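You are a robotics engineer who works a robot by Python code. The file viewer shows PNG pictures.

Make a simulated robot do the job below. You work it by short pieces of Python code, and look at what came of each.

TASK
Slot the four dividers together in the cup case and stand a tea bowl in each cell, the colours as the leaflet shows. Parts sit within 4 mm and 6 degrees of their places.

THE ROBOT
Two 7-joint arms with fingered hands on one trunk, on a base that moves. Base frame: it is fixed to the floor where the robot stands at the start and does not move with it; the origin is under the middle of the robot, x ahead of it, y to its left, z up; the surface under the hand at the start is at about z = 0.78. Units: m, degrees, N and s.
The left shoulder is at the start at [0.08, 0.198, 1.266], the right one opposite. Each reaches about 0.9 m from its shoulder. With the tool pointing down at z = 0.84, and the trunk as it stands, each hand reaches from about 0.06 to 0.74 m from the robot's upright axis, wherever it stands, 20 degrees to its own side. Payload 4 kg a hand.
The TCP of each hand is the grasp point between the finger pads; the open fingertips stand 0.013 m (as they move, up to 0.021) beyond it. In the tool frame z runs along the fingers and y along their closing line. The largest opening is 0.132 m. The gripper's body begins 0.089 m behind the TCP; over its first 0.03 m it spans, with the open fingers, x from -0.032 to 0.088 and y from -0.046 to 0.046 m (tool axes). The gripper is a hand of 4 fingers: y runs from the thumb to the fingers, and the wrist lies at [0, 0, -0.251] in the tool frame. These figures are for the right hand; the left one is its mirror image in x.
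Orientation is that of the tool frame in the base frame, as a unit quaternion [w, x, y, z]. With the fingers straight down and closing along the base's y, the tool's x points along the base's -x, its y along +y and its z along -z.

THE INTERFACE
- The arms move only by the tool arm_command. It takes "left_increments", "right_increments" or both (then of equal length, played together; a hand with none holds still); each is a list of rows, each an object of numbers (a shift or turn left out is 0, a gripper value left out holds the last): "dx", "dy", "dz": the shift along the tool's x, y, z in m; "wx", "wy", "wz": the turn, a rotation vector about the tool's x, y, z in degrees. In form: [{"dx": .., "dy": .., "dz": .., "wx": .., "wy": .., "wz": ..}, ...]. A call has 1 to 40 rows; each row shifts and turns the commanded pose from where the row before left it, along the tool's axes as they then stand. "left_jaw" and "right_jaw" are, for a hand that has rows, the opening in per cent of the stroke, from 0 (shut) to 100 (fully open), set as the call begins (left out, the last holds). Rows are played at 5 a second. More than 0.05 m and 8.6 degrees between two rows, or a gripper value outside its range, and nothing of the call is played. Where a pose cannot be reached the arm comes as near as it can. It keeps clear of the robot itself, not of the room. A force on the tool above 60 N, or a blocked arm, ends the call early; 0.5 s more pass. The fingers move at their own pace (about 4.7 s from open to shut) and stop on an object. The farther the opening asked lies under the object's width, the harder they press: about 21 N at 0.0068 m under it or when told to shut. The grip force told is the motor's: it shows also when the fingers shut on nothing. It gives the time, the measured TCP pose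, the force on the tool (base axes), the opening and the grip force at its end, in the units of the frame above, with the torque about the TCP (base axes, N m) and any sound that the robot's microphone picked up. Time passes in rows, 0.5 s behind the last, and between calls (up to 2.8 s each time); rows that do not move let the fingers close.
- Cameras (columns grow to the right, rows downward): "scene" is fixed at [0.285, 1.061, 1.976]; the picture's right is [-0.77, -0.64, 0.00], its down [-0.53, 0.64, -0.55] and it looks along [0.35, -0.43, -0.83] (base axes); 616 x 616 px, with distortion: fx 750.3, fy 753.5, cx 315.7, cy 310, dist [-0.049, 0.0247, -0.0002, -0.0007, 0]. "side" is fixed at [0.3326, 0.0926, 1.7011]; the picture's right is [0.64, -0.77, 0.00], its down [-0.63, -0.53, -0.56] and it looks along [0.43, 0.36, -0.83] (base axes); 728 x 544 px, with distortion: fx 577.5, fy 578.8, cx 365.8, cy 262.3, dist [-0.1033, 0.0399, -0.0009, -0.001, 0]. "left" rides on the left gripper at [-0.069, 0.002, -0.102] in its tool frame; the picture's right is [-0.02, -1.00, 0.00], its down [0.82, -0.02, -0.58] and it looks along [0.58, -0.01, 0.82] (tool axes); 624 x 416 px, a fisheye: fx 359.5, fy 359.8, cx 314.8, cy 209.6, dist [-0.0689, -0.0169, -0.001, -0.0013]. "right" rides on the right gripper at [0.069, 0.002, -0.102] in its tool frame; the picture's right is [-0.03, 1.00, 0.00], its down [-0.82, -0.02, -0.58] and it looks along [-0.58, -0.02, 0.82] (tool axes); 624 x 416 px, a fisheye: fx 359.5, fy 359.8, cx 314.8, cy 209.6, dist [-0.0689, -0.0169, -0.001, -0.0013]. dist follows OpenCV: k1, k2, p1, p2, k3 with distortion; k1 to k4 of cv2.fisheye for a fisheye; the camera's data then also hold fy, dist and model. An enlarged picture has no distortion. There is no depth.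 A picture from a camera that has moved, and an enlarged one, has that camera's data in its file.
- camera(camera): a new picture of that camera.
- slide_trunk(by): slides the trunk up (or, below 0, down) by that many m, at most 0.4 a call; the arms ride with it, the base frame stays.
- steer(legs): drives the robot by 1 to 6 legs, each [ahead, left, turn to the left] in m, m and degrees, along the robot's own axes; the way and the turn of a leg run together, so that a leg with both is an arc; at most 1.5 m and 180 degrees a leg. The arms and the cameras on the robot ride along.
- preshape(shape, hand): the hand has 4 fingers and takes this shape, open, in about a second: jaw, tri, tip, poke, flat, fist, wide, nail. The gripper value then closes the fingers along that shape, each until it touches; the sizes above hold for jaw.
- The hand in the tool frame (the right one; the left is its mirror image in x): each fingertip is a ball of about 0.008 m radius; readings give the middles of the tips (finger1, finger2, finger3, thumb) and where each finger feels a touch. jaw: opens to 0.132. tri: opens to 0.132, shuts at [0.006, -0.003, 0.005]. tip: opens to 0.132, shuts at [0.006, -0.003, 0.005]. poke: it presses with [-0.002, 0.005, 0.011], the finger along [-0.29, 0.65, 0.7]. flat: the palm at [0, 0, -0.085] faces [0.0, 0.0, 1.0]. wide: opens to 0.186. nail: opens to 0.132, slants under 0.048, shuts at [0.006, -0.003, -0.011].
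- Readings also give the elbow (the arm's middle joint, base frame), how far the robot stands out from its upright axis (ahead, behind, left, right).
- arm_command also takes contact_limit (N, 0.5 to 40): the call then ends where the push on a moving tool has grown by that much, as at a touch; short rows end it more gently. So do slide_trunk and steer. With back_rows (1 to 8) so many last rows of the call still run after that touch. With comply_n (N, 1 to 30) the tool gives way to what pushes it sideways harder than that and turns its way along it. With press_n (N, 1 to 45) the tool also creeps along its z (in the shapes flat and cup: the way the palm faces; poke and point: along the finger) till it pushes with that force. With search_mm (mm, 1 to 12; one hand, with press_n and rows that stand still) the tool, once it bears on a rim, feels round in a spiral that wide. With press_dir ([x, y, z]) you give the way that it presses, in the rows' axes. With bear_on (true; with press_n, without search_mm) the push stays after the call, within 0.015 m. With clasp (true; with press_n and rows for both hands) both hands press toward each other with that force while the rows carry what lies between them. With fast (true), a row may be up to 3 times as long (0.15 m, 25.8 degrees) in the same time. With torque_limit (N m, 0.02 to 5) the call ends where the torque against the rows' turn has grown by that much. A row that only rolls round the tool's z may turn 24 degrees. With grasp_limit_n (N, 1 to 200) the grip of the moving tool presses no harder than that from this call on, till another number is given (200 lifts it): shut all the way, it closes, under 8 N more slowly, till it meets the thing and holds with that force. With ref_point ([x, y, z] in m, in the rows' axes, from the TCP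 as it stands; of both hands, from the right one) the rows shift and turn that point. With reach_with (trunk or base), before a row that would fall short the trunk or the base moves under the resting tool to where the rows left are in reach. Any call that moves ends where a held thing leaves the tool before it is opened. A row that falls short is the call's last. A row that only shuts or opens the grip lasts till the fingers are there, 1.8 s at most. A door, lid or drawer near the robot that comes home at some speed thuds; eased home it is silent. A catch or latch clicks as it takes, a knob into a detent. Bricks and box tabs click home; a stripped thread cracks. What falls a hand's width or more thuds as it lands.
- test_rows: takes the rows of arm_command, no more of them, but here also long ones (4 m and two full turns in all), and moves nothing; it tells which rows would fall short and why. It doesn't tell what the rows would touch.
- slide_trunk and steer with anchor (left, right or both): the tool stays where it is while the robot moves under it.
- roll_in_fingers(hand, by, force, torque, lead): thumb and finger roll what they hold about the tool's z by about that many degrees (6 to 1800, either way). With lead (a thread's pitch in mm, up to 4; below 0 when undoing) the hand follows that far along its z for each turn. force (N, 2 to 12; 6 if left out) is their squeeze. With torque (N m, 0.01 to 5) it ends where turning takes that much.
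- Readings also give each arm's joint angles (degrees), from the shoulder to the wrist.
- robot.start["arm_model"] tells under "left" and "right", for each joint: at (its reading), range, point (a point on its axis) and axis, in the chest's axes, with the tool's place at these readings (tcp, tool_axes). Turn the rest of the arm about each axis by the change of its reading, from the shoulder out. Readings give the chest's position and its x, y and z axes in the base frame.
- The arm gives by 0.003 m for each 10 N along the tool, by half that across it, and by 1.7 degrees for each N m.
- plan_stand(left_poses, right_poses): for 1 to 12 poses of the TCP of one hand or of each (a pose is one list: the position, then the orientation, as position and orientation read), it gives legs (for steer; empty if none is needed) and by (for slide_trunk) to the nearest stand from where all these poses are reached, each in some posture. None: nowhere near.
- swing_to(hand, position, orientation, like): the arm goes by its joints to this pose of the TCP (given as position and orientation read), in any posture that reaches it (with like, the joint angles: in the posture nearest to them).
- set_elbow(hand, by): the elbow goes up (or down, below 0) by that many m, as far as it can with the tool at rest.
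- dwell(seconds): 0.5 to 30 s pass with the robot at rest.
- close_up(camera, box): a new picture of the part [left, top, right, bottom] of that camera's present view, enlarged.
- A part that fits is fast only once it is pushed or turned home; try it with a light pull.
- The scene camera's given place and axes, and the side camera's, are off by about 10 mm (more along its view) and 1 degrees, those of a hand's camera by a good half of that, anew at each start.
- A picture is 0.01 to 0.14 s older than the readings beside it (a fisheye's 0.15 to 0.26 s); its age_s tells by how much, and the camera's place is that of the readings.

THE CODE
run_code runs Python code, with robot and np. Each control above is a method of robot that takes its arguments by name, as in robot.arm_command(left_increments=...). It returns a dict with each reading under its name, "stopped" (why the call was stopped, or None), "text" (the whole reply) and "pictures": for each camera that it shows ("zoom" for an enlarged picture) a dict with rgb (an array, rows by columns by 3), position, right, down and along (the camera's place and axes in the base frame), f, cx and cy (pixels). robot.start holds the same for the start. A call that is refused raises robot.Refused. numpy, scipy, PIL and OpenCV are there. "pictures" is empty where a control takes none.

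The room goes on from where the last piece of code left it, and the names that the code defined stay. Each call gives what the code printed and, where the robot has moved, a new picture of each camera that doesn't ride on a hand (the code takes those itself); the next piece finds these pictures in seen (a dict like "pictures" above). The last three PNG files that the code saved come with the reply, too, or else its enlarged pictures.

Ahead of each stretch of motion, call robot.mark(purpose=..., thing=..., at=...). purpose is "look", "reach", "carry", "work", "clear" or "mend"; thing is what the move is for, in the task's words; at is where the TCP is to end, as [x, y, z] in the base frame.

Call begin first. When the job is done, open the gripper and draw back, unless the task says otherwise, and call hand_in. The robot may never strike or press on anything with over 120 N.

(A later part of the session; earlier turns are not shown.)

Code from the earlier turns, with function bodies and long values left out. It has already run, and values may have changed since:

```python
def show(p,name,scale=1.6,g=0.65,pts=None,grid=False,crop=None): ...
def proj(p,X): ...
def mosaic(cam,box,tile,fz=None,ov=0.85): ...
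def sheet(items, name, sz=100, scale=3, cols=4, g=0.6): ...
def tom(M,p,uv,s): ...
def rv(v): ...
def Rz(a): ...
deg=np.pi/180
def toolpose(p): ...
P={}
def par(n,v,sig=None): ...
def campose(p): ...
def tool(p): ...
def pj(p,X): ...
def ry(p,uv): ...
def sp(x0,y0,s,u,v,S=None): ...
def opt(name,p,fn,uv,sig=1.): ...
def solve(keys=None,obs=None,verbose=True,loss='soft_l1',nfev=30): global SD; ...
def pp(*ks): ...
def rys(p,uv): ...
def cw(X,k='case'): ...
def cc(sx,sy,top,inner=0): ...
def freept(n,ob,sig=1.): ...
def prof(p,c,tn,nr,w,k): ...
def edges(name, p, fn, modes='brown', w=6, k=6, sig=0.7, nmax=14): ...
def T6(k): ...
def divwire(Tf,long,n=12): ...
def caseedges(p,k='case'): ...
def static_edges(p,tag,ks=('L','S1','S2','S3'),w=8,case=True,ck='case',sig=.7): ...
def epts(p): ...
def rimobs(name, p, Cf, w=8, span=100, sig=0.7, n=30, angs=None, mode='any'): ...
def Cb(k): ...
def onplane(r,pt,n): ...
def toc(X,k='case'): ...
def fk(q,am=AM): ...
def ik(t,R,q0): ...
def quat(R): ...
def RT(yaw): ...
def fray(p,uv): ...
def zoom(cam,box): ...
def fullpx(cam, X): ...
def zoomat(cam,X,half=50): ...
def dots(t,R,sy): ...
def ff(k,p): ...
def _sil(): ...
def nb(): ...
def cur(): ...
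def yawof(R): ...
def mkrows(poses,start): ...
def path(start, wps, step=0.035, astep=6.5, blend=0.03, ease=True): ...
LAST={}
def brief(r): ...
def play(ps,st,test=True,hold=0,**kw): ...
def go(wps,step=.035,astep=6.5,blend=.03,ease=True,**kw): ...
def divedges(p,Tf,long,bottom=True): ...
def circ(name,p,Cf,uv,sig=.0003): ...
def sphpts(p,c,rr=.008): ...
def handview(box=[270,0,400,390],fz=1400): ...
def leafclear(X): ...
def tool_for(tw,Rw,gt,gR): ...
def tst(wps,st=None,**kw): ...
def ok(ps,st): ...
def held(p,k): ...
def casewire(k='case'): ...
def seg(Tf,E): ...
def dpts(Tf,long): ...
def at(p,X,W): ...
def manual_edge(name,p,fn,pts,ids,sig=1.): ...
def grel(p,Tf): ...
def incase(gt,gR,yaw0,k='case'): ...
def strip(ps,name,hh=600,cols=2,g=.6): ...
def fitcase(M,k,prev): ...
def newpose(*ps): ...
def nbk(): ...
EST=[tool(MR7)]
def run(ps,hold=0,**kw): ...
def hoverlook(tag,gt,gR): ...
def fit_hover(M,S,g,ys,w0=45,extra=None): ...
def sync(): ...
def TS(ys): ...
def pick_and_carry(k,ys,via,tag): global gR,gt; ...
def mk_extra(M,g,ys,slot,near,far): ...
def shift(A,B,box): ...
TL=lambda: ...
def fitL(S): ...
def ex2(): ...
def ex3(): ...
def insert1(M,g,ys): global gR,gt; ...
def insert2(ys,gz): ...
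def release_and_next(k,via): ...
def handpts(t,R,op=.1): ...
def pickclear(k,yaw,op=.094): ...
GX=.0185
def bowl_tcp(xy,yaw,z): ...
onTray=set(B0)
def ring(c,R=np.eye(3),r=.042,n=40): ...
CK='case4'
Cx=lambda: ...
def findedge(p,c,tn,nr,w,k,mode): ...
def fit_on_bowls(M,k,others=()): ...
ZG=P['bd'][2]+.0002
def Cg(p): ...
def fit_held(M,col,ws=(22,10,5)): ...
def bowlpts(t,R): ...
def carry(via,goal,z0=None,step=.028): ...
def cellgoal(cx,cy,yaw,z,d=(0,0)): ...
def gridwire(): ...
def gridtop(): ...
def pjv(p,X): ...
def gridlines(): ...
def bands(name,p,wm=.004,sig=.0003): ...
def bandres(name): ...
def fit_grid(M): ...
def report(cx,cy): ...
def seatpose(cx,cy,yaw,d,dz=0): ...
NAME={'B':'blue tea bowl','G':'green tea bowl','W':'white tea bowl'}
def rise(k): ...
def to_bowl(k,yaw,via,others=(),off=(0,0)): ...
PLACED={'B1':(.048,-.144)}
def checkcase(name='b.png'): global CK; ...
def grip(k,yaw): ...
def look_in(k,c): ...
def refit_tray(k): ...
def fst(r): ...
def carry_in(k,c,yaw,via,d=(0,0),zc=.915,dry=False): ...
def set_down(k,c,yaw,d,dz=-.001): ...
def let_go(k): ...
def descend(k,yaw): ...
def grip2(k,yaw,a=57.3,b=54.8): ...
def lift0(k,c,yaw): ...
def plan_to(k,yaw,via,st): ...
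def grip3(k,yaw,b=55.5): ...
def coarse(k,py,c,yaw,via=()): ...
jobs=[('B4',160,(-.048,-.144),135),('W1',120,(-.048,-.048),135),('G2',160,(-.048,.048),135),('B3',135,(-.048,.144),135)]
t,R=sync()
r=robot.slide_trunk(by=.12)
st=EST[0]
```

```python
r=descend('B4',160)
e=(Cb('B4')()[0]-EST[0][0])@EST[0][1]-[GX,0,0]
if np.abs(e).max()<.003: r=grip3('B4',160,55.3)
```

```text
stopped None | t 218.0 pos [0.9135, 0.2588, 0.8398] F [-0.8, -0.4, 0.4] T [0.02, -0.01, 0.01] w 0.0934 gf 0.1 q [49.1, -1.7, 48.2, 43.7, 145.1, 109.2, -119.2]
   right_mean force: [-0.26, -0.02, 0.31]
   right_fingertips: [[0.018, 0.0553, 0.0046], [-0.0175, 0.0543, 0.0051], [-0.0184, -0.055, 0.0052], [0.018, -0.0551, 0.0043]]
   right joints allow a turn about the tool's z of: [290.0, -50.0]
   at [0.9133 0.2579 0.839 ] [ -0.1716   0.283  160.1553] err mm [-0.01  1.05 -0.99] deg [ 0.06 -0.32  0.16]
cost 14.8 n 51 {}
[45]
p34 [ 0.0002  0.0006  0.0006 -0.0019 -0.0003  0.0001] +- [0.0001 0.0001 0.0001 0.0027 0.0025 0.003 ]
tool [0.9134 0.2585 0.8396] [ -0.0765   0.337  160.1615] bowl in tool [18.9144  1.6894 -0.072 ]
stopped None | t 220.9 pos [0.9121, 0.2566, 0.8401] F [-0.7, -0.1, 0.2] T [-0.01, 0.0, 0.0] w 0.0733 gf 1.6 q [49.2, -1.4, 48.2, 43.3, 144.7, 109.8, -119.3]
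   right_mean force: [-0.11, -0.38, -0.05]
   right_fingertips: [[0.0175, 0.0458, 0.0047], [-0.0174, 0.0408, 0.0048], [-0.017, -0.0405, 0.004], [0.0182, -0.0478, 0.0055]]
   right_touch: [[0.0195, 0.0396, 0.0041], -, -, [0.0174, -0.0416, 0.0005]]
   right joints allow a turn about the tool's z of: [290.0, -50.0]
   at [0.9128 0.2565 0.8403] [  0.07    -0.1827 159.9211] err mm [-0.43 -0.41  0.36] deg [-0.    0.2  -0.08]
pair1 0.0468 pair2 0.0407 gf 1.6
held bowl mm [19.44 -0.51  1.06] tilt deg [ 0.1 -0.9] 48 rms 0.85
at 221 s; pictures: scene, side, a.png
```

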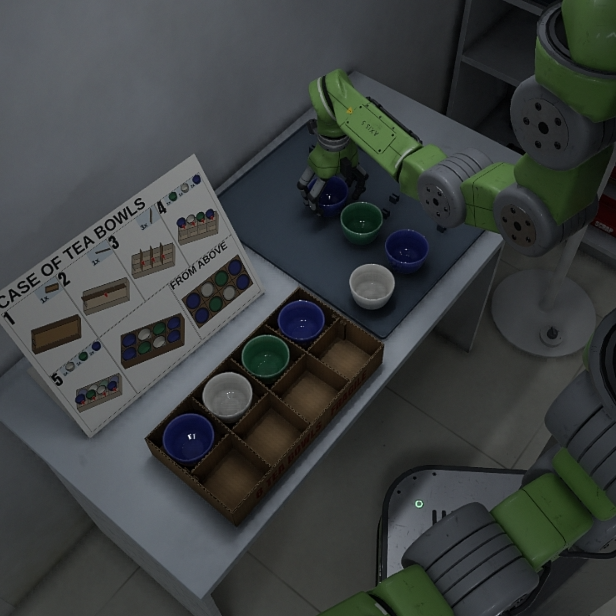

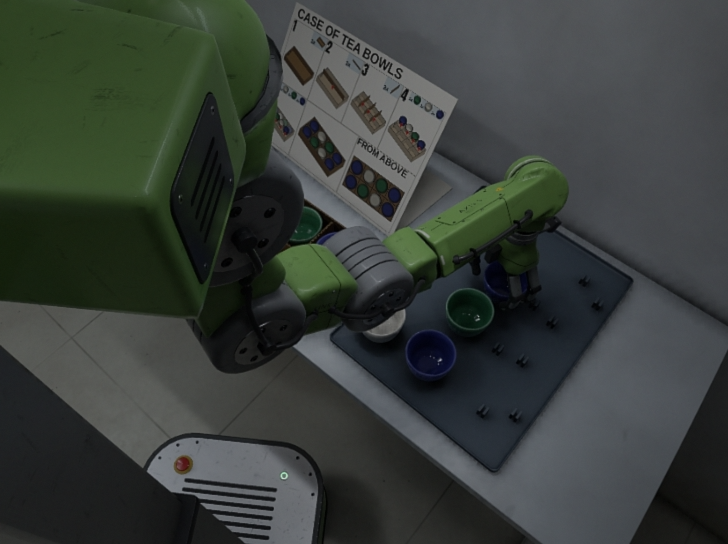

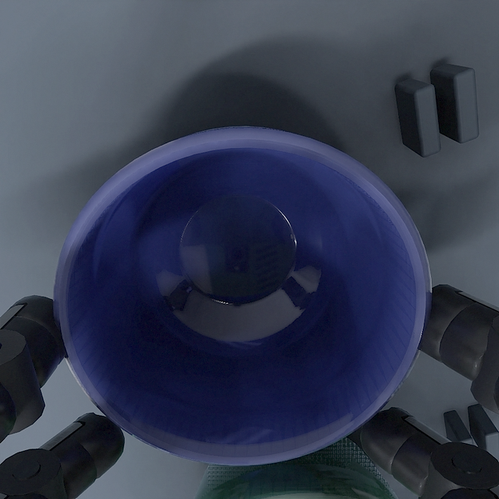

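```python
c=(-.048,-.144)
r=lift0('B4',c,135)
good=carry_in('B4',c,135,[],(-.001,0),dry=True); print(good)
if good and r['right_mean force'][2]<-.9 and abs(P['gb'][2])<.0025 and abs(P['gb'][3:]).max()<4*deg:
    onTray.discard('B4'); M=carry_in('B4',c,135,[],(-.001,0))
```

```text
stopped None | t 222.4 pos [0.9124, 0.2556, 0.8429] F [0.2, 1.2, -2.1] T [0.03, 0.03, 0.0] w 0.0737 gf 1.2 q [49.3, -1.5, 48.7, 43.3, 144.3, 110.4, -119.7]
   right_mean force: [-0.04, -0.19, -1.16]
   right_fingertips: [[0.0175, 0.0458, 0.0047], [-0.0174, 0.0408, 0.0048], [-0.017, -0.0405, 0.004], [0.0182, -0.0478, 0.0055]]
   right_touch: [[0.0189, 0.04, 0.0043], -, -, [0.0172, -0.0423, 0.0014]]
   right joints allow a turn about the tool's z of: [290.0, -50.0]
   at [0.9137 0.2568 0.8426] [ -0.0172  -0.1741 159.8731] err mm [ 0.46 -0.11 -1.35] deg [ 0.08  0.16 -0.13]
pair1 0.0468 pair2 0.0407 gf 1.2
held bowl mm [19.45 -0.61  1.32] tilt deg [-0.  -1.4] 48 rms 0.86
26 leaf 0.10244658407651042
True
26 leaf 0.10244658407651042
stopped None | t 228.7 pos [0.664, 0.5349, 0.8674] F [-0.4, -0.4, -0.5] T [0.02, 0.02, -0.01] w 0.0737 gf 1.6 q [-6.9, -34.1, 36.6, 101.6, 132.1, 131.4, -50.6]
   right_mean force: [0.1, -0.09, -1.04]
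   right_fingertips: [[0.0177, 0.0461, 0.0054], [-0.0182, 0.0404, 0.0049], [-0.0189, -0.04, 0.0048], [0.0182, -0.0478, 0.0055]]
   right_touch: [[0.0197, 0.0406, 0.0039], -, -, [0.0168, -0.0411, 0.0008]]
   right joints allow a turn about the tool's z of: [230.0, -130.0]
   at [0.6655 0.5357 0.8669] [  0.2238   0.0155 134.7222] err mm [1.27 1.39 0.87] deg [-0.17  0.15 -0.04]
held bowl mm [19.64 -0.55  0.43] tilt deg [-0.3 -0.2] 44 rms 0.74
cost 0.6 n 22 {}
[10  4  0  0  0  1  1  0] {0: 0.01, 1: -0.0, 5: 0.07, 6: 0.02}
p35 [-0.0004 -0.0002 -0.0008  0.0002  0.0008  0.0004] +- [0.0003 0.0002 0.0003 0.0021 0.0028 0.0017]
bowl in cell mm [ 1.1  0.8 86.4] hand [  0.24  -0.01 134.73]
[[-33.2, -30.9, 81.6], [-54.6, -1.5, 82.1], [1.6, 55.9, 81.9], [33.4, 35.3, 81.1]]
at 229 s; pictures: scene, side, a.png, b.png
```

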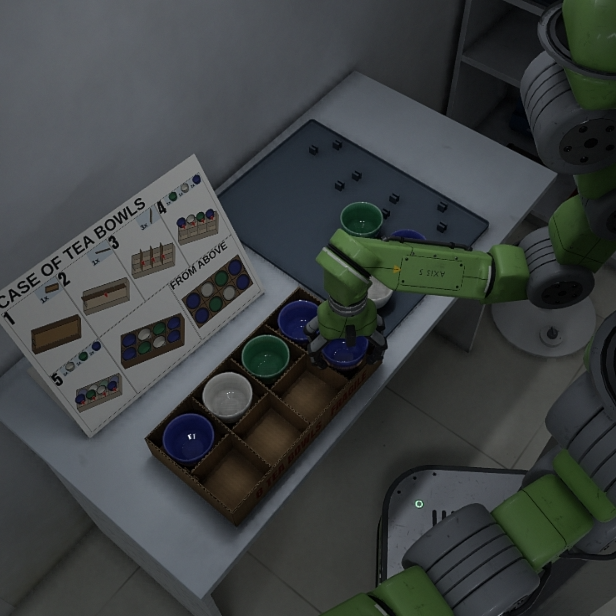

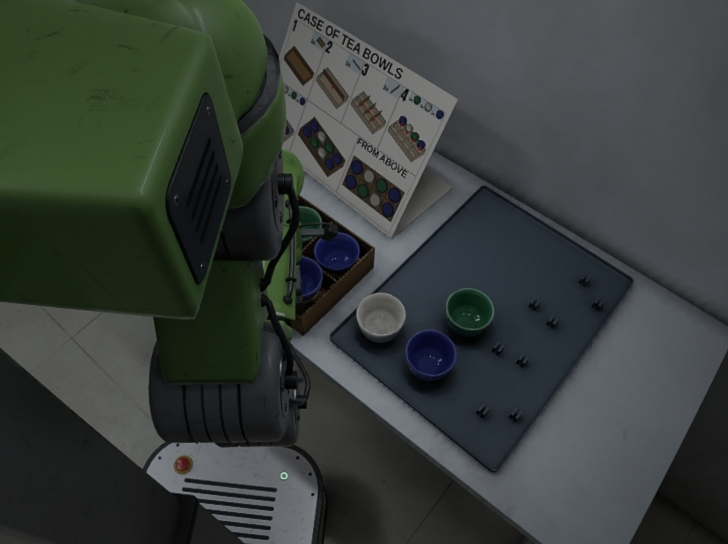

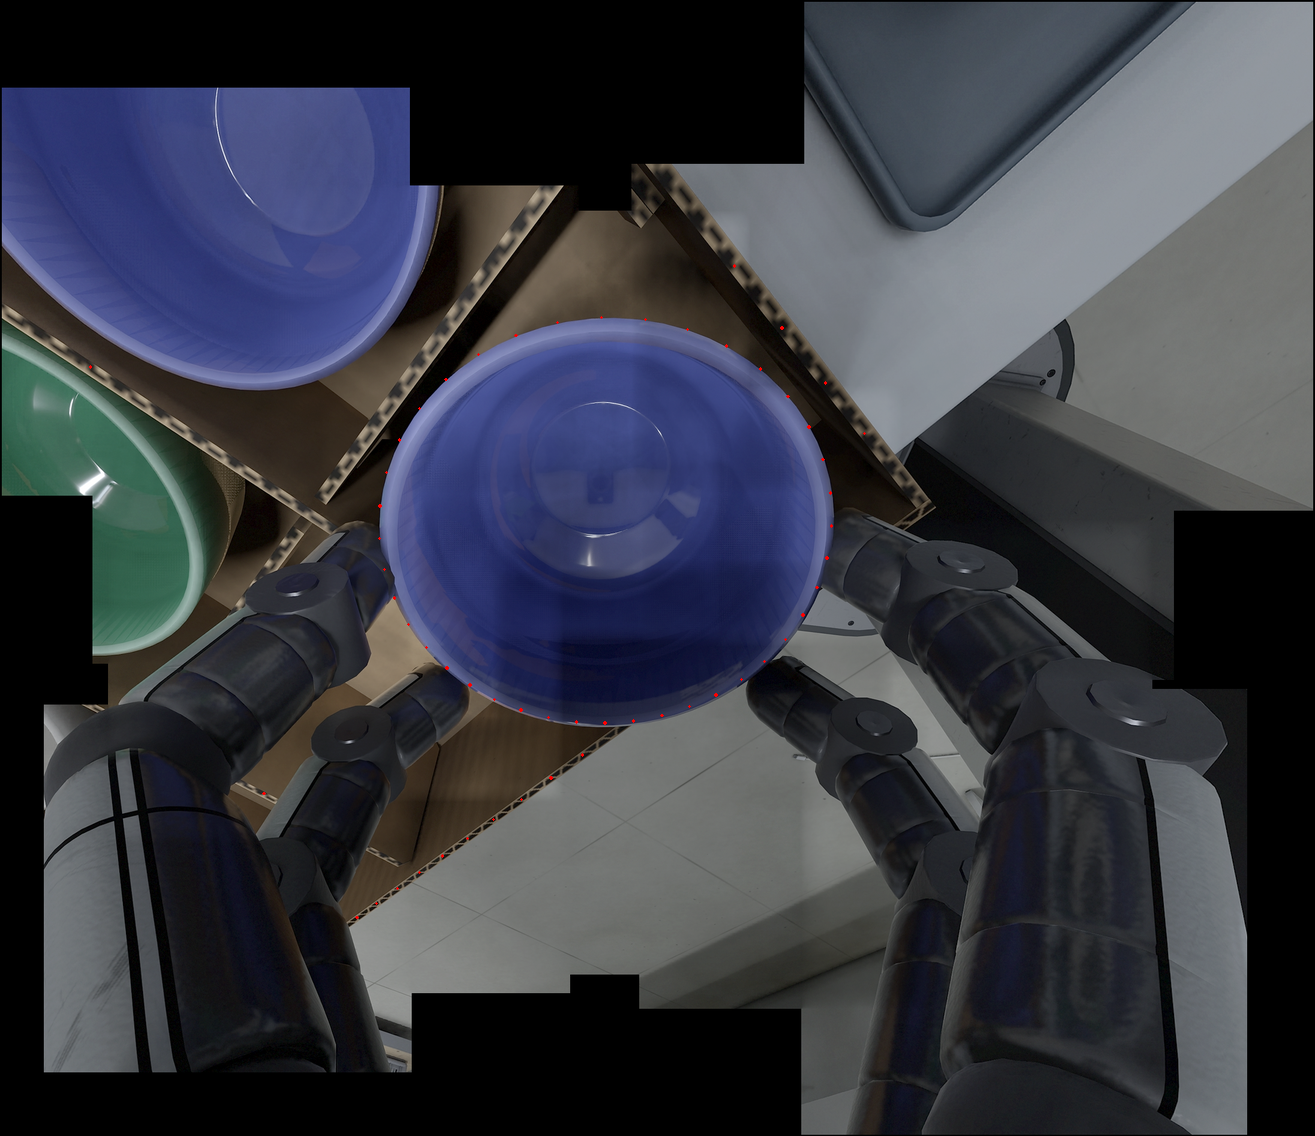

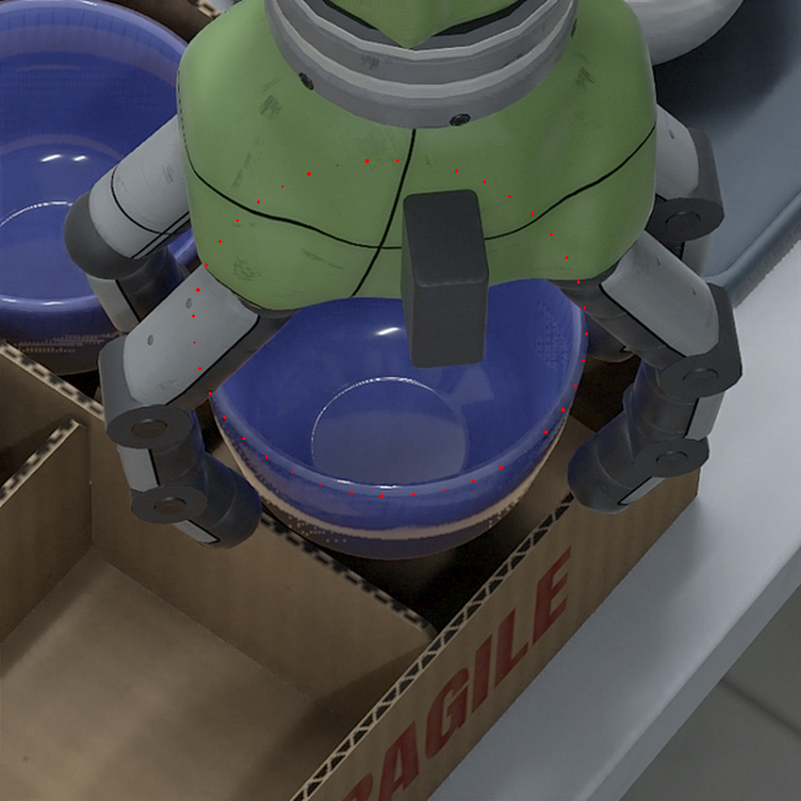

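```python
def set_down(k,c,yaw,d,dz=-.001,lim=4):
    g=seatpose(*c,yaw,d,dz)
    g1=(g[0]+[0,0,.022],g[1]); g2=(g[0]+[0,0,.003],g[1])
    return run([g1]+path(g1,[g2],step=.0035,ease=False)+path(g2,[g],step=.0015,ease=False),hold=3,contact_limit=lim)
r=set_down('B4',c,133.7,(-.0007,.0003)); fst(r)
z2=zoomat('scene',EST[0][0]); show(z2,'b.png',1.2,pts=pj(z2,ring(cw([*c,.0596],CK)[0],np.eye(3))))
z=zoom('right',[190,0,470,280]); fit_held(z,'B',(8,4)); show(z,'a.png',1)
```

```text
stopped stopped in row 10 (right hand): the force on the tool changed by as much as was asked; the commanded pose now lies on the row's line, as far along as the tool got | t 231.3 pos [0.664, 0.5331, 0.841] F [0.2, -0.1, -1.8] T [-0.03, 0.05, -0.01] w 0.0739 gf 1.7 q [-6.7, -32.3, 31.9, 100.6, 136.4, 124.5, -44.7]
   right_fingertips: [[0.018, 0.0445, 0.0059], [-0.0186, 0.0412, 0.0054], [-0.0189, -0.04, 0.0048], [0.0182, -0.0478, 0.0055]]
   right_touch: [[0.0169, 0.0455, 0.0016], [-0.0131, 0.0364, 0.0053], -, [0.0175, -0.0429, 0.0012]]
   right joints allow a turn about the tool's z of: [220.0, -130.0]
   stopped in row 10 (right hand): the force on the tool changed by as much as was asked; the commanded pose now lies on the row's line, as far along as the tool got
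   at [0.6629 0.5339 0.8405] [  0.0442  -0.0309 133.0632] err mm [-0.83 -1.56  2.3 ] deg [-0.01  0.05 -0.25]
pair1 0.0461 pair2 0.0406 gf 1.7
held bowl mm [19.53 -1.1   1.25] tilt deg [-0.1 -1.1] 46 rms 0.68
at 231 s; pictures: scene, side, b.png, a.png
```

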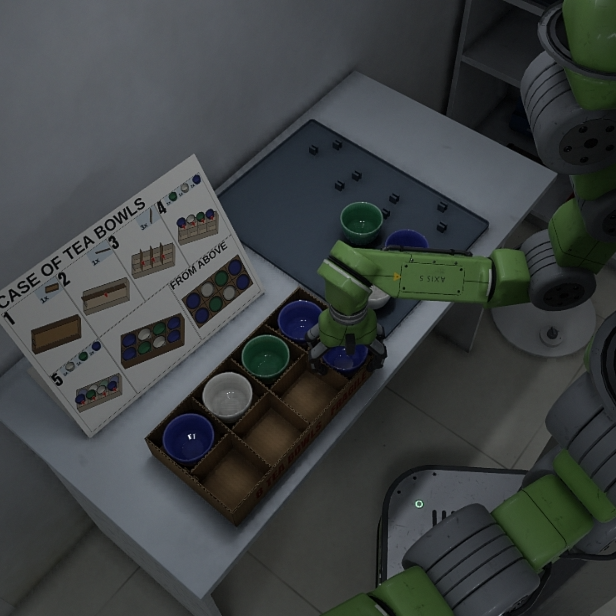

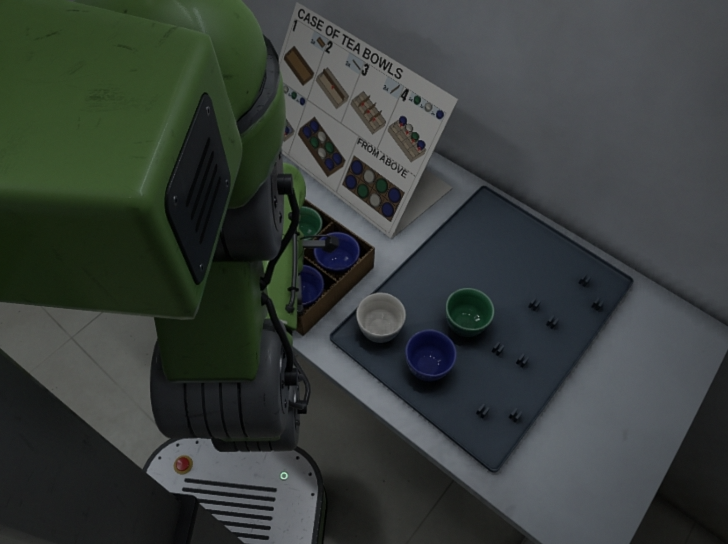

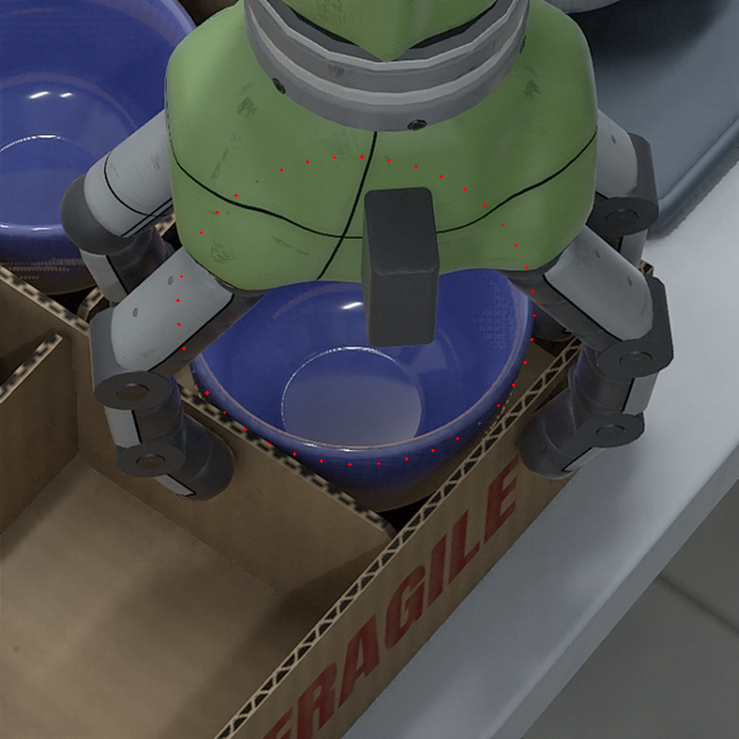

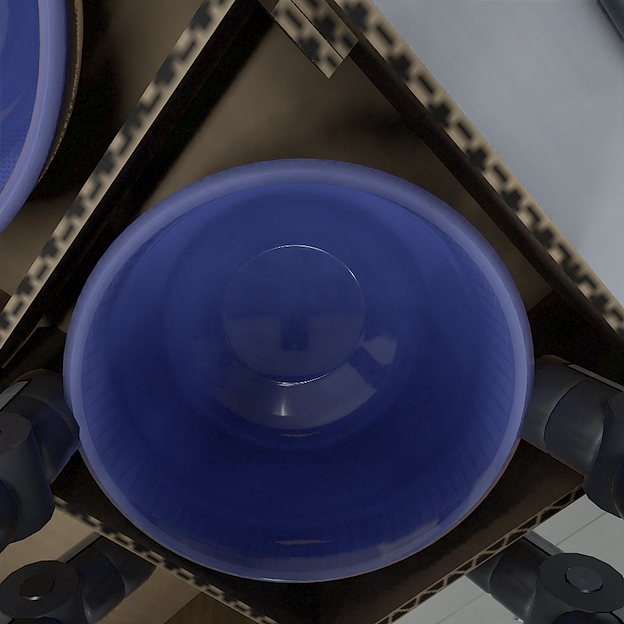

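```python
M=look_in('B4',c)
def scene_bowl(k,c,z=.0596,angs=None):
    z2=zoomat('scene',cw([*c,.06],CK)[0]); par('bc',c,.01); Cf=lambda:(cw([*P['bc'],z],CK)[0],np.eye(3))
    return z2,Cf
S=checkcase('c.png')
```

```text
held bowl mm [19.58 -1.13  0.85] tilt deg [-0.  -0.4] 44 rms 1.01
cost 4.5 n 22 {}
[11  3  0  0  1  1  0  0] {0: 0.04, 1: 0.1, 4: -0.41, 5: -0.59}
p36 [ 0.0016  0.0007 -0.0009 -0.0005 -0.0006 -0.0021] +- [0.0004 0.0002 0.0004 0.0024 0.003  0.0024]
bowl in cell mm [ 0.3 -0.2 59.5] hand [  0.03  -0.   132.98]
[[-33.9, -30.4, 54.5], [-56.7, -1.5, 55.0], [2.2, 54.4, 55.6], [33.3, 32.8, 54.9]]
case9 [ 0.7272  0.6649  0.7792 -0.0065] moved mm [ 0.0162 -0.0243 -0.0001  0.2177] rms 0.5365113394403678 54
grid [  0.9 -98.3  32.7  -1.7 -44.2  95.1 -40.9]
B1 off mm [1.4 0.7] n 34 med 0.43
G1 off mm [ 2.1 -0.5] n 40 med 0.63
W2 off mm [ 2.2 -0.1] n 40 med 1.28
B2 off mm [-1.6  0.9] n 38 med 0.65
at 231 s; pictures: a.png, b.png, c.png
```

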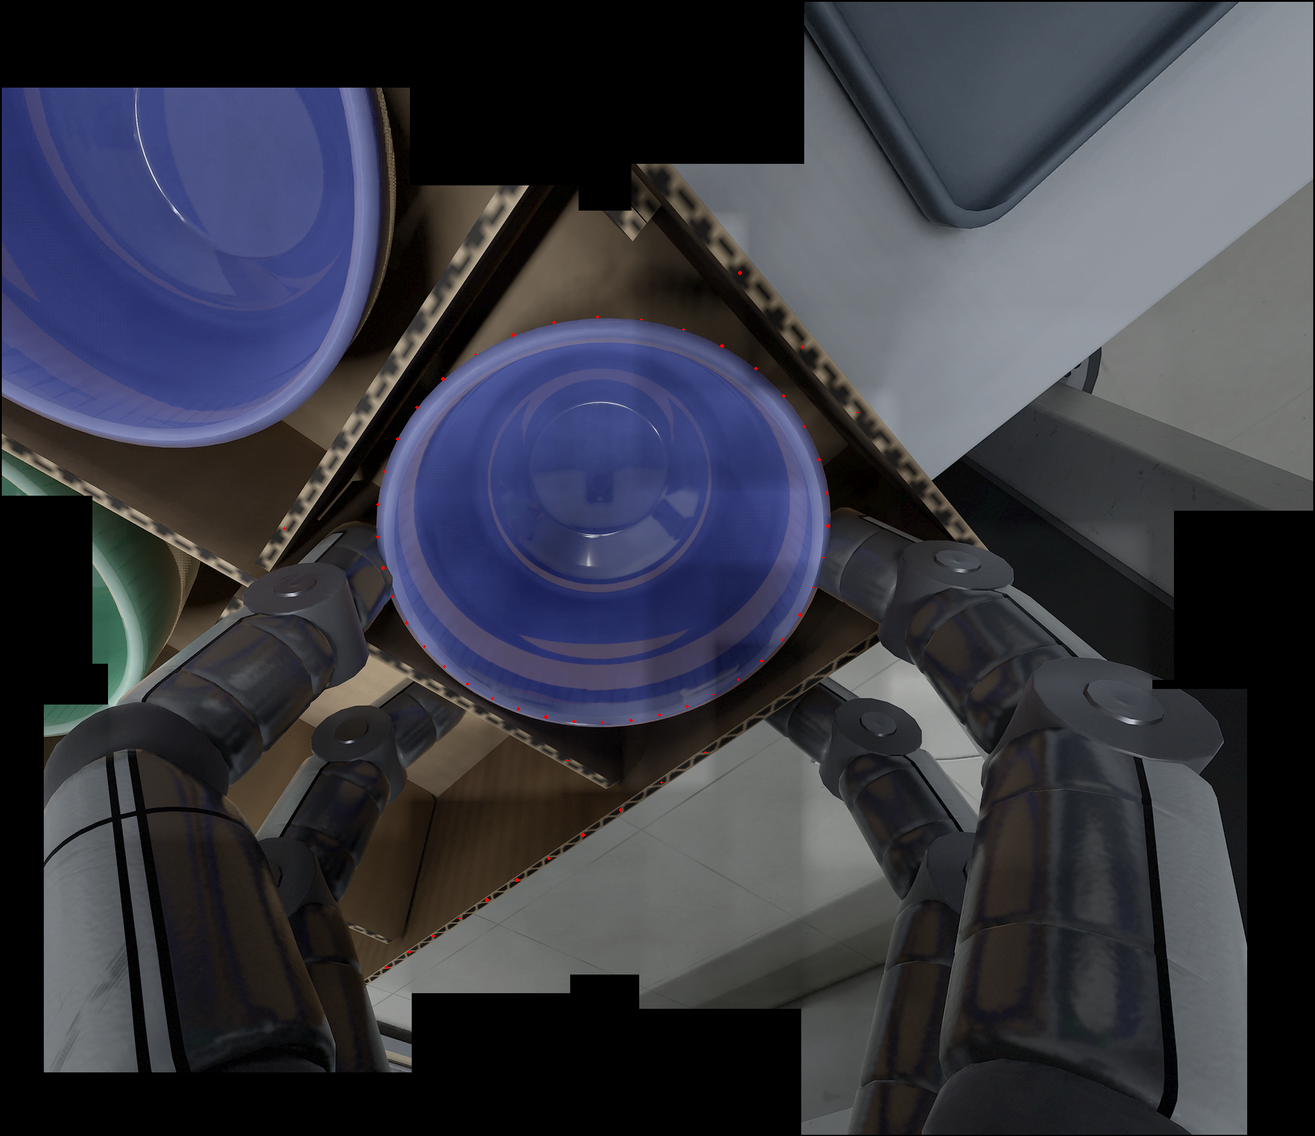

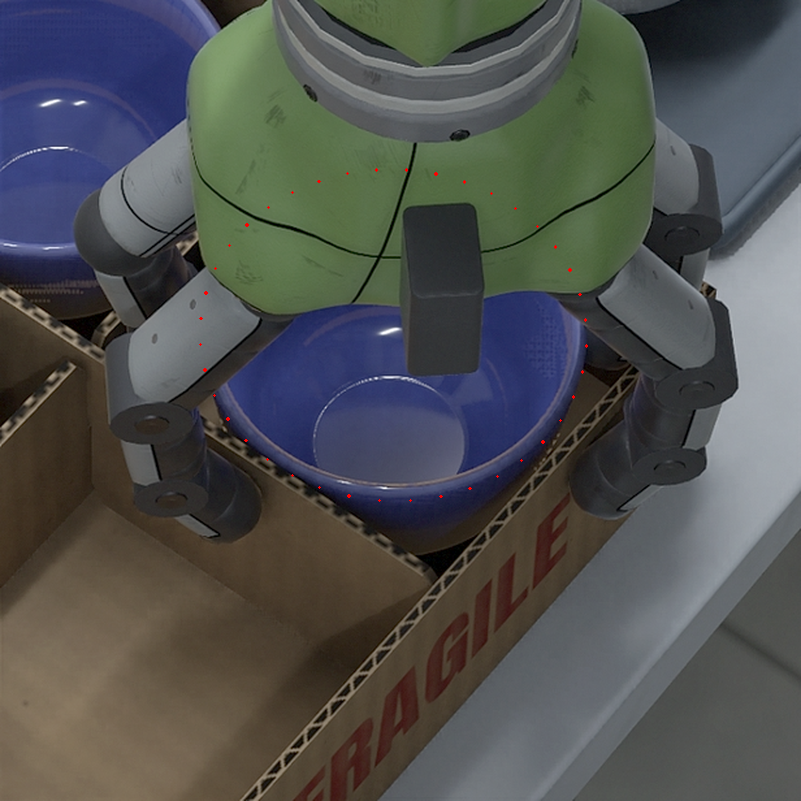

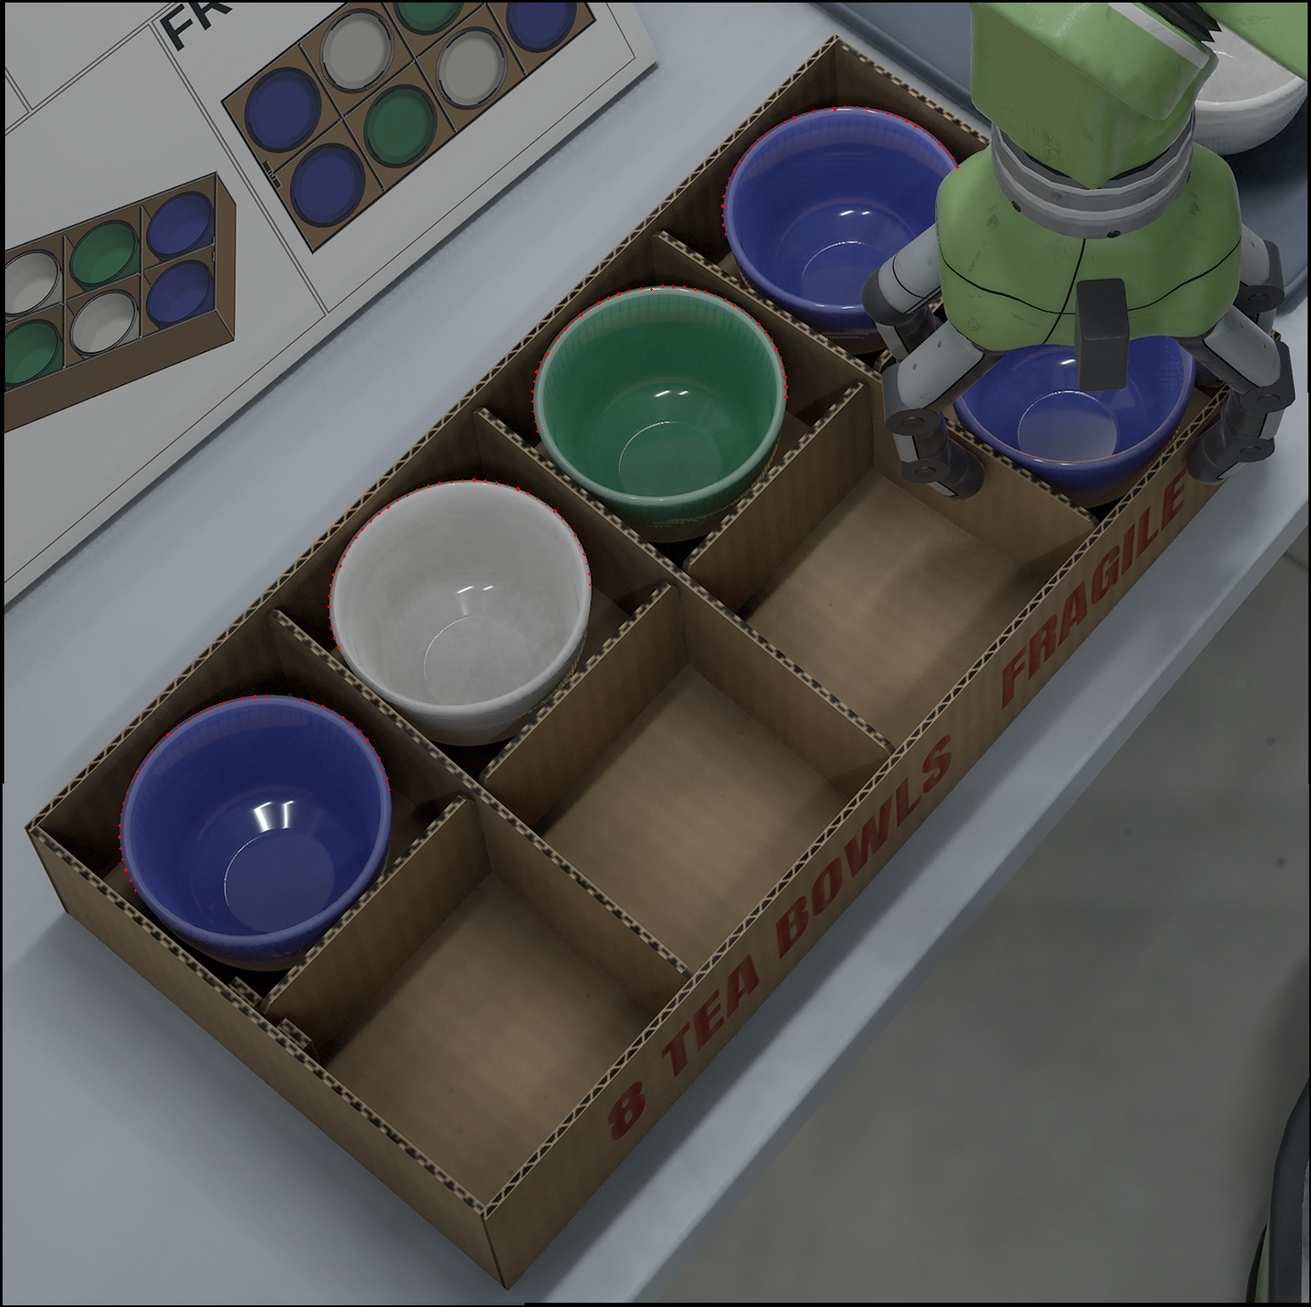

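```python
robot.mark(purpose="clear",thing=NAME['B'],at=[float(EST[0][0][0]),float(EST[0][0][1]),.872])
t,R=EST[0]
r=run([],hold=3,right_jaw=59,test=False); fst(r)
r=run([(t+[.0003,.0007,0],R)],hold=2,right_jaw=62,test=False); fst(r)
PLACED['B4']=c
print([ (yw,round(pickclear('W1',yw),4)) for yw in (105,120,135)])
rise('B4')
M=to_bowl('W1',125,[],others=())
S=checkcase()
```

```text
stopped None | t 232.0 pos [0.6642, 0.5335, 0.8408] F [1.9, 0.6, 0.0] T [0.0, 0.05, 0.06] w 0.0757 gf 0.0 q [-6.9, -32.2, 31.9, 100.4, 136.3, 124.7, -44.8]
   right_mean force: [1.22, 0.07, -0.22]
   right_fingertips: [[0.018, 0.0461, 0.0058], [-0.0176, 0.0429, 0.0046], [-0.0181, -0.0416, 0.0051], [0.0177, -0.0506, 0.0056]]
   right_touch: [[0.0134, 0.0555, -0.0025], -, -, -]
   right joints allow a turn about the tool's z of: [220.0, -130.0]
pair1 0.0484 pair2 0.0422 gf 0.0
stopped None | t 233.0 pos [0.665, 0.5351, 0.8408] F [2.3, 0.2, 0.4] T [-0.04, -0.01, 0.09] w 0.0792 gf 0.0 q [-6.9, -31.9, 31.9, 100.2, 136.4, 124.6, -44.7]
   right_mean force: [2.08, 0.55, 0.14]
   right_fingertips: [[0.0178, 0.0494, 0.006], [-0.0176, 0.0447, 0.0043], [-0.0177, -0.0438, 0.0048], [0.0177, -0.0506, 0.0056]]
   right_touch: [[0.0132, 0.0601, -0.0048], -, -, -]
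   right joints allow a turn about the tool's z of: [220.0, -130.0]
   at [0.6645 0.5358 0.839 ] [  0.1178   0.1398 133.1556] err mm [-0.23  0.55 -0.58] deg [-0.16 -0.03  0.17]
pair1 0.05 pair2 0.0442 gf 0.0
[(105, np.float64(0.0569)), (120, np.float64(0.0421)), (135, np.float64(0.0274))]
stopped None | t 234.2 pos [0.6656, 0.5341, 0.873] F [0.3, -0.1, -0.2] T [0.01, 0.01, -0.01] w 0.0815 gf 0.0 q [-6.8, -34.7, 37.4, 102.4, 131.1, 132.8, -49.9]
   right_fingertips: [[0.0187, 0.0485, 0.0052], [-0.0182, 0.0481, 0.0049], [-0.0183, -0.0494, 0.0053], [0.0177, -0.0506, 0.0056]]
   right joints allow a turn about the tool's z of: [230.0, -130.0]
   at [0.6651 0.5346 0.8725] [ -0.0512   0.1717 132.8884] err mm [ 0.34 -0.89  0.5 ] deg [ 0.05 -0.17 -0.3 ]
6 leaf 0.14063520109452984 wall 0.36085132553912547 pick 0.03714051388551763
stopped None | t 236.1 pos [0.7138, 0.3921, 0.8694] F [0.3, -0.5, -0.3] T [0.0, 0.0, -0.01] w 0.0897 gf 0.0 q [29.0, -39.0, 40.1, 102.0, 133.3, 129.8, -75.9]
   right_mean force: [-0.1, -0.21, -0.45]
   right_fingertips: [[0.0185, 0.0548, 0.0053], [-0.0178, 0.0538, 0.0051], [-0.0183, -0.0533, 0.0051], [0.0185, -0.0544, 0.005]]
   right joints allow a turn about the tool's z of: [250.0, -40.0]
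   at [0.7132 0.391  0.869 ] [  0.0393  -0.043  125.298 ] err mm [-2.59 -0.27  0.95] deg [0.01 0.06 0.3 ]
cost 4.9 n 54 {}
[48]
p37 [0.0009 0.0012 0.0004 0.0039 0.0001 0.0002] +- [0.0001 0.0001 0.0001 0.0036 0.0026 0.003 ]
tool [0.714  0.3922 0.8694] [ -0.0822  -0.2283 125.3102] bowl in tool [20.4104 -0.7141 29.5277]
case10 [ 0.7266  0.6647  0.7792 -0.0093] moved mm [-0.5925 -0.1678  0.0001 -2.8192] rms 0.7752018306616387 71
grid [  0.8 -97.3  26.8  -0.7 -44.6  96.3 -40.7]
B1 off mm [1.4 0.7] n 40 med 0.53
G1 off mm [ 2.1 -0.5] n 40 med 0.73
W2 off mm [ 2.3 -0.1] n 40 med 1.1
B2 off mm [-1.6  0.9] n 38 med 0.66
B4 off mm [-0.1  1.3] n 40 med 0.49
at 236 s; pictures: scene, side, a.png, b.png
```

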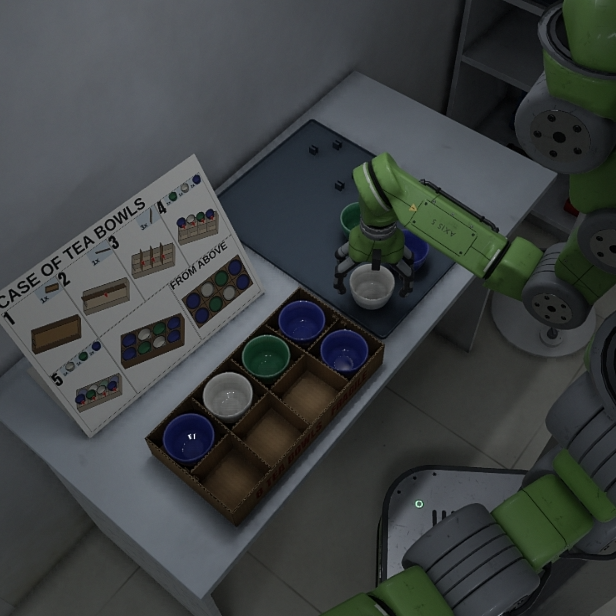

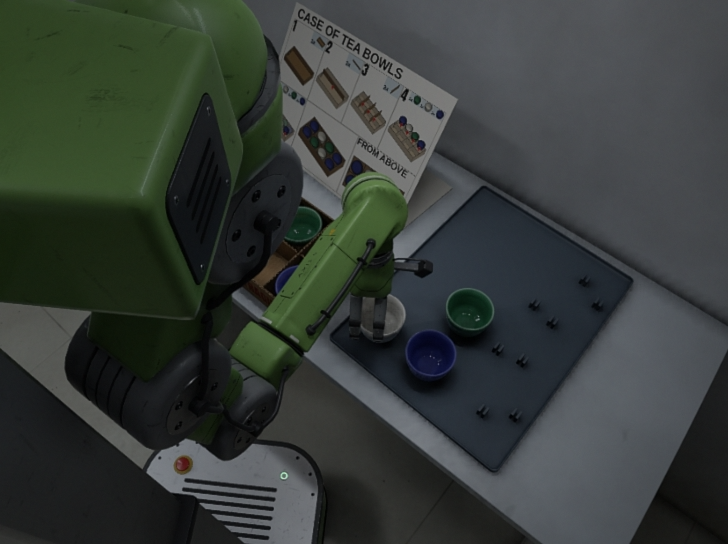

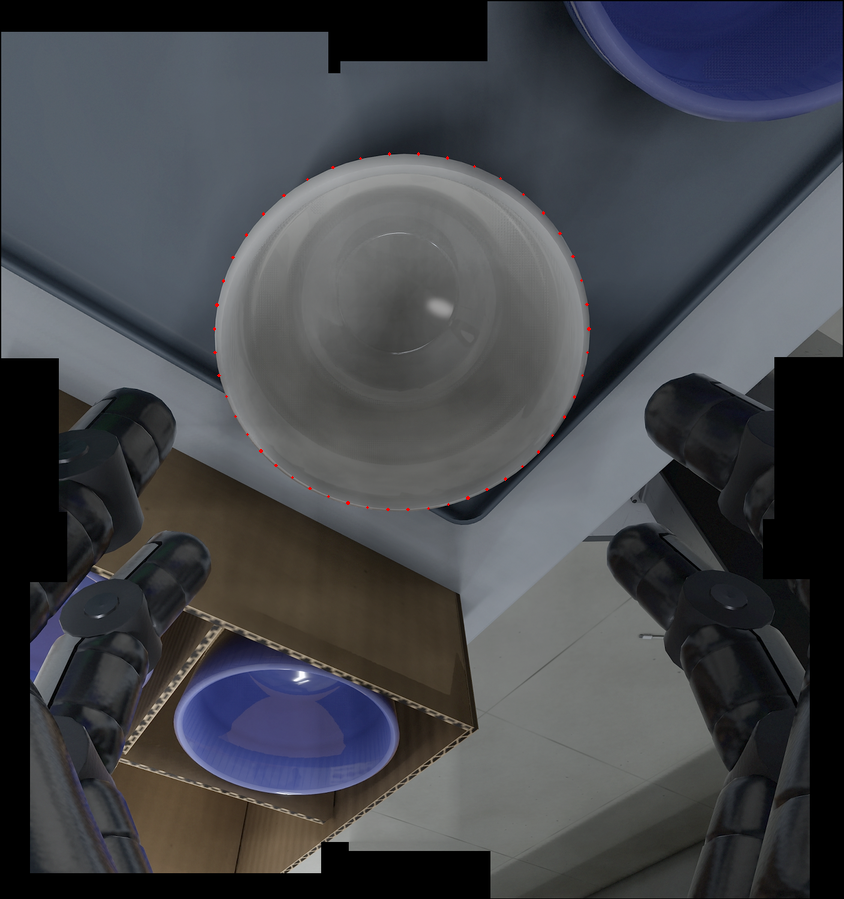

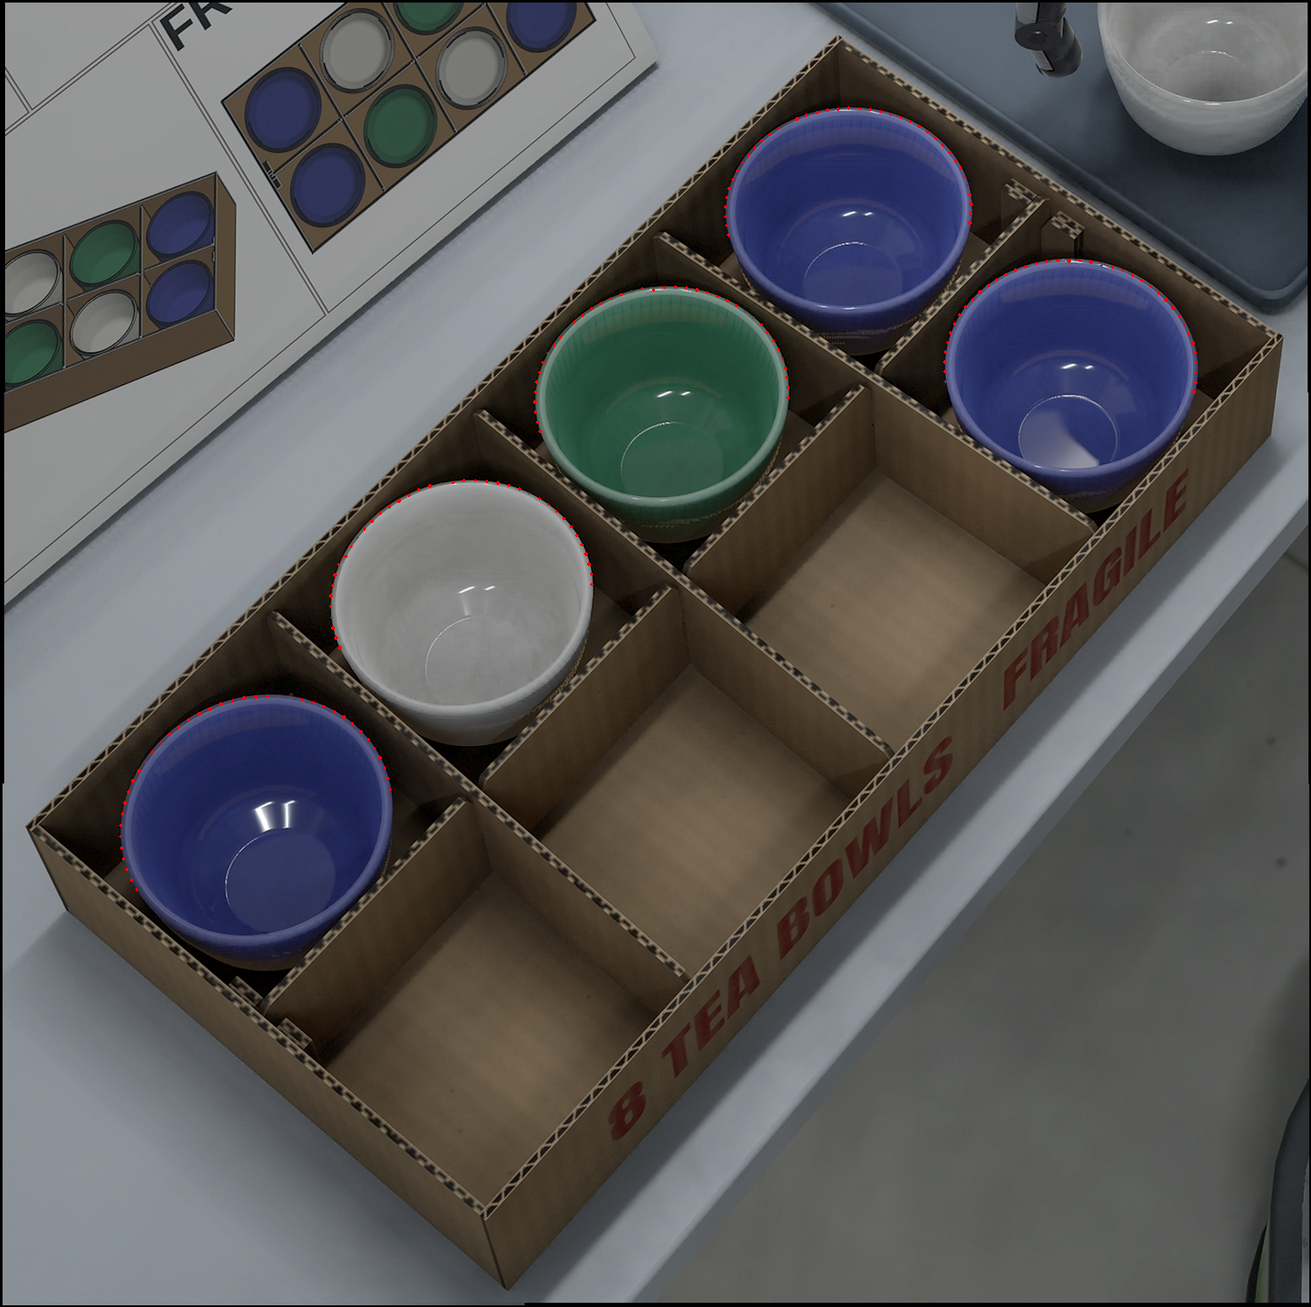

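```python
r=descend('W1',125)
e=(Cb('W1')()[0]-EST[0][0])@EST[0][1]-[GX,0,0]
if np.abs(e).max()<.003: r=grip3('W1',125,55.3)
```

```text
stopped None | t 238.2 pos [0.717, 0.3907, 0.8385] F [0.2, 0.3, 0.3] T [0.01, 0.0, -0.03] w 0.0897 gf 0.0 q [29.1, -36.0, 35.1, 99.6, 137.6, 122.6, -71.1]
   right_mean force: [0.26, 0.18, 0.12]
   right_fingertips: [[0.0185, 0.0548, 0.0053], [-0.0178, 0.0538, 0.0051], [-0.0183, -0.0533, 0.0051], [0.0185, -0.0544, 0.005]]
   right joints allow a turn about the tool's z of: [240.0, -100.0]
   at [0.7168 0.3915 0.8403] [  0.0584  -0.0346 124.8021] err mm [1.09 0.23 0.38] deg [-0.    0.07 -0.2 ]
cost 20.3 n 49 {}
[43]
p38 [ 0.0001  0.0002 -0.0014 -0.0023  0.0028  0.    ] +- [0.0001 0.0001 0.0001 0.0028 0.0029 0.003 ]
tool [0.7169 0.3917 0.8389] [  0.2632  -0.0196 124.8037] bowl in tool [18.1717  1.1633 -0.8184]
stopped None | t 241.5 pos [0.716, 0.3895, 0.8405] F [-0.1, -0.9, 0.1] T [-0.01, 0.02, -0.04] w 0.0739 gf 2.3 q [29.3, -36.3, 35.2, 99.9, 137.7, 122.5, -71.5]
   right_mean force: [-0.53, -0.3, 0.18]
   right_fingertips: [[0.0181, 0.0467, 0.0048], [-0.0177, 0.0406, 0.0053], [-0.0179, -0.0417, 0.0051], [0.0176, -0.049, 0.0049]]
   right_touch: [[0.0205, 0.04, 0.0038], -, -, [0.0169, -0.0425, 0.0011]]
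   right joints allow a turn about the tool's z of: [250.0, -90.0]
   at [0.7161 0.3918 0.8399] [ -0.0437   0.077  125.0212] err mm [ 0.33  0.53 -0.05] deg [-0.04 -0.08  0.02]
pair1 0.0479 pair2 0.0412 gf 2.3
held bowl mm [18.27 -0.68  0.6 ] tilt deg [ 0.1 -1. ] 46 rms 0.97
at 241 s; pictures: scene, side, a.png
```

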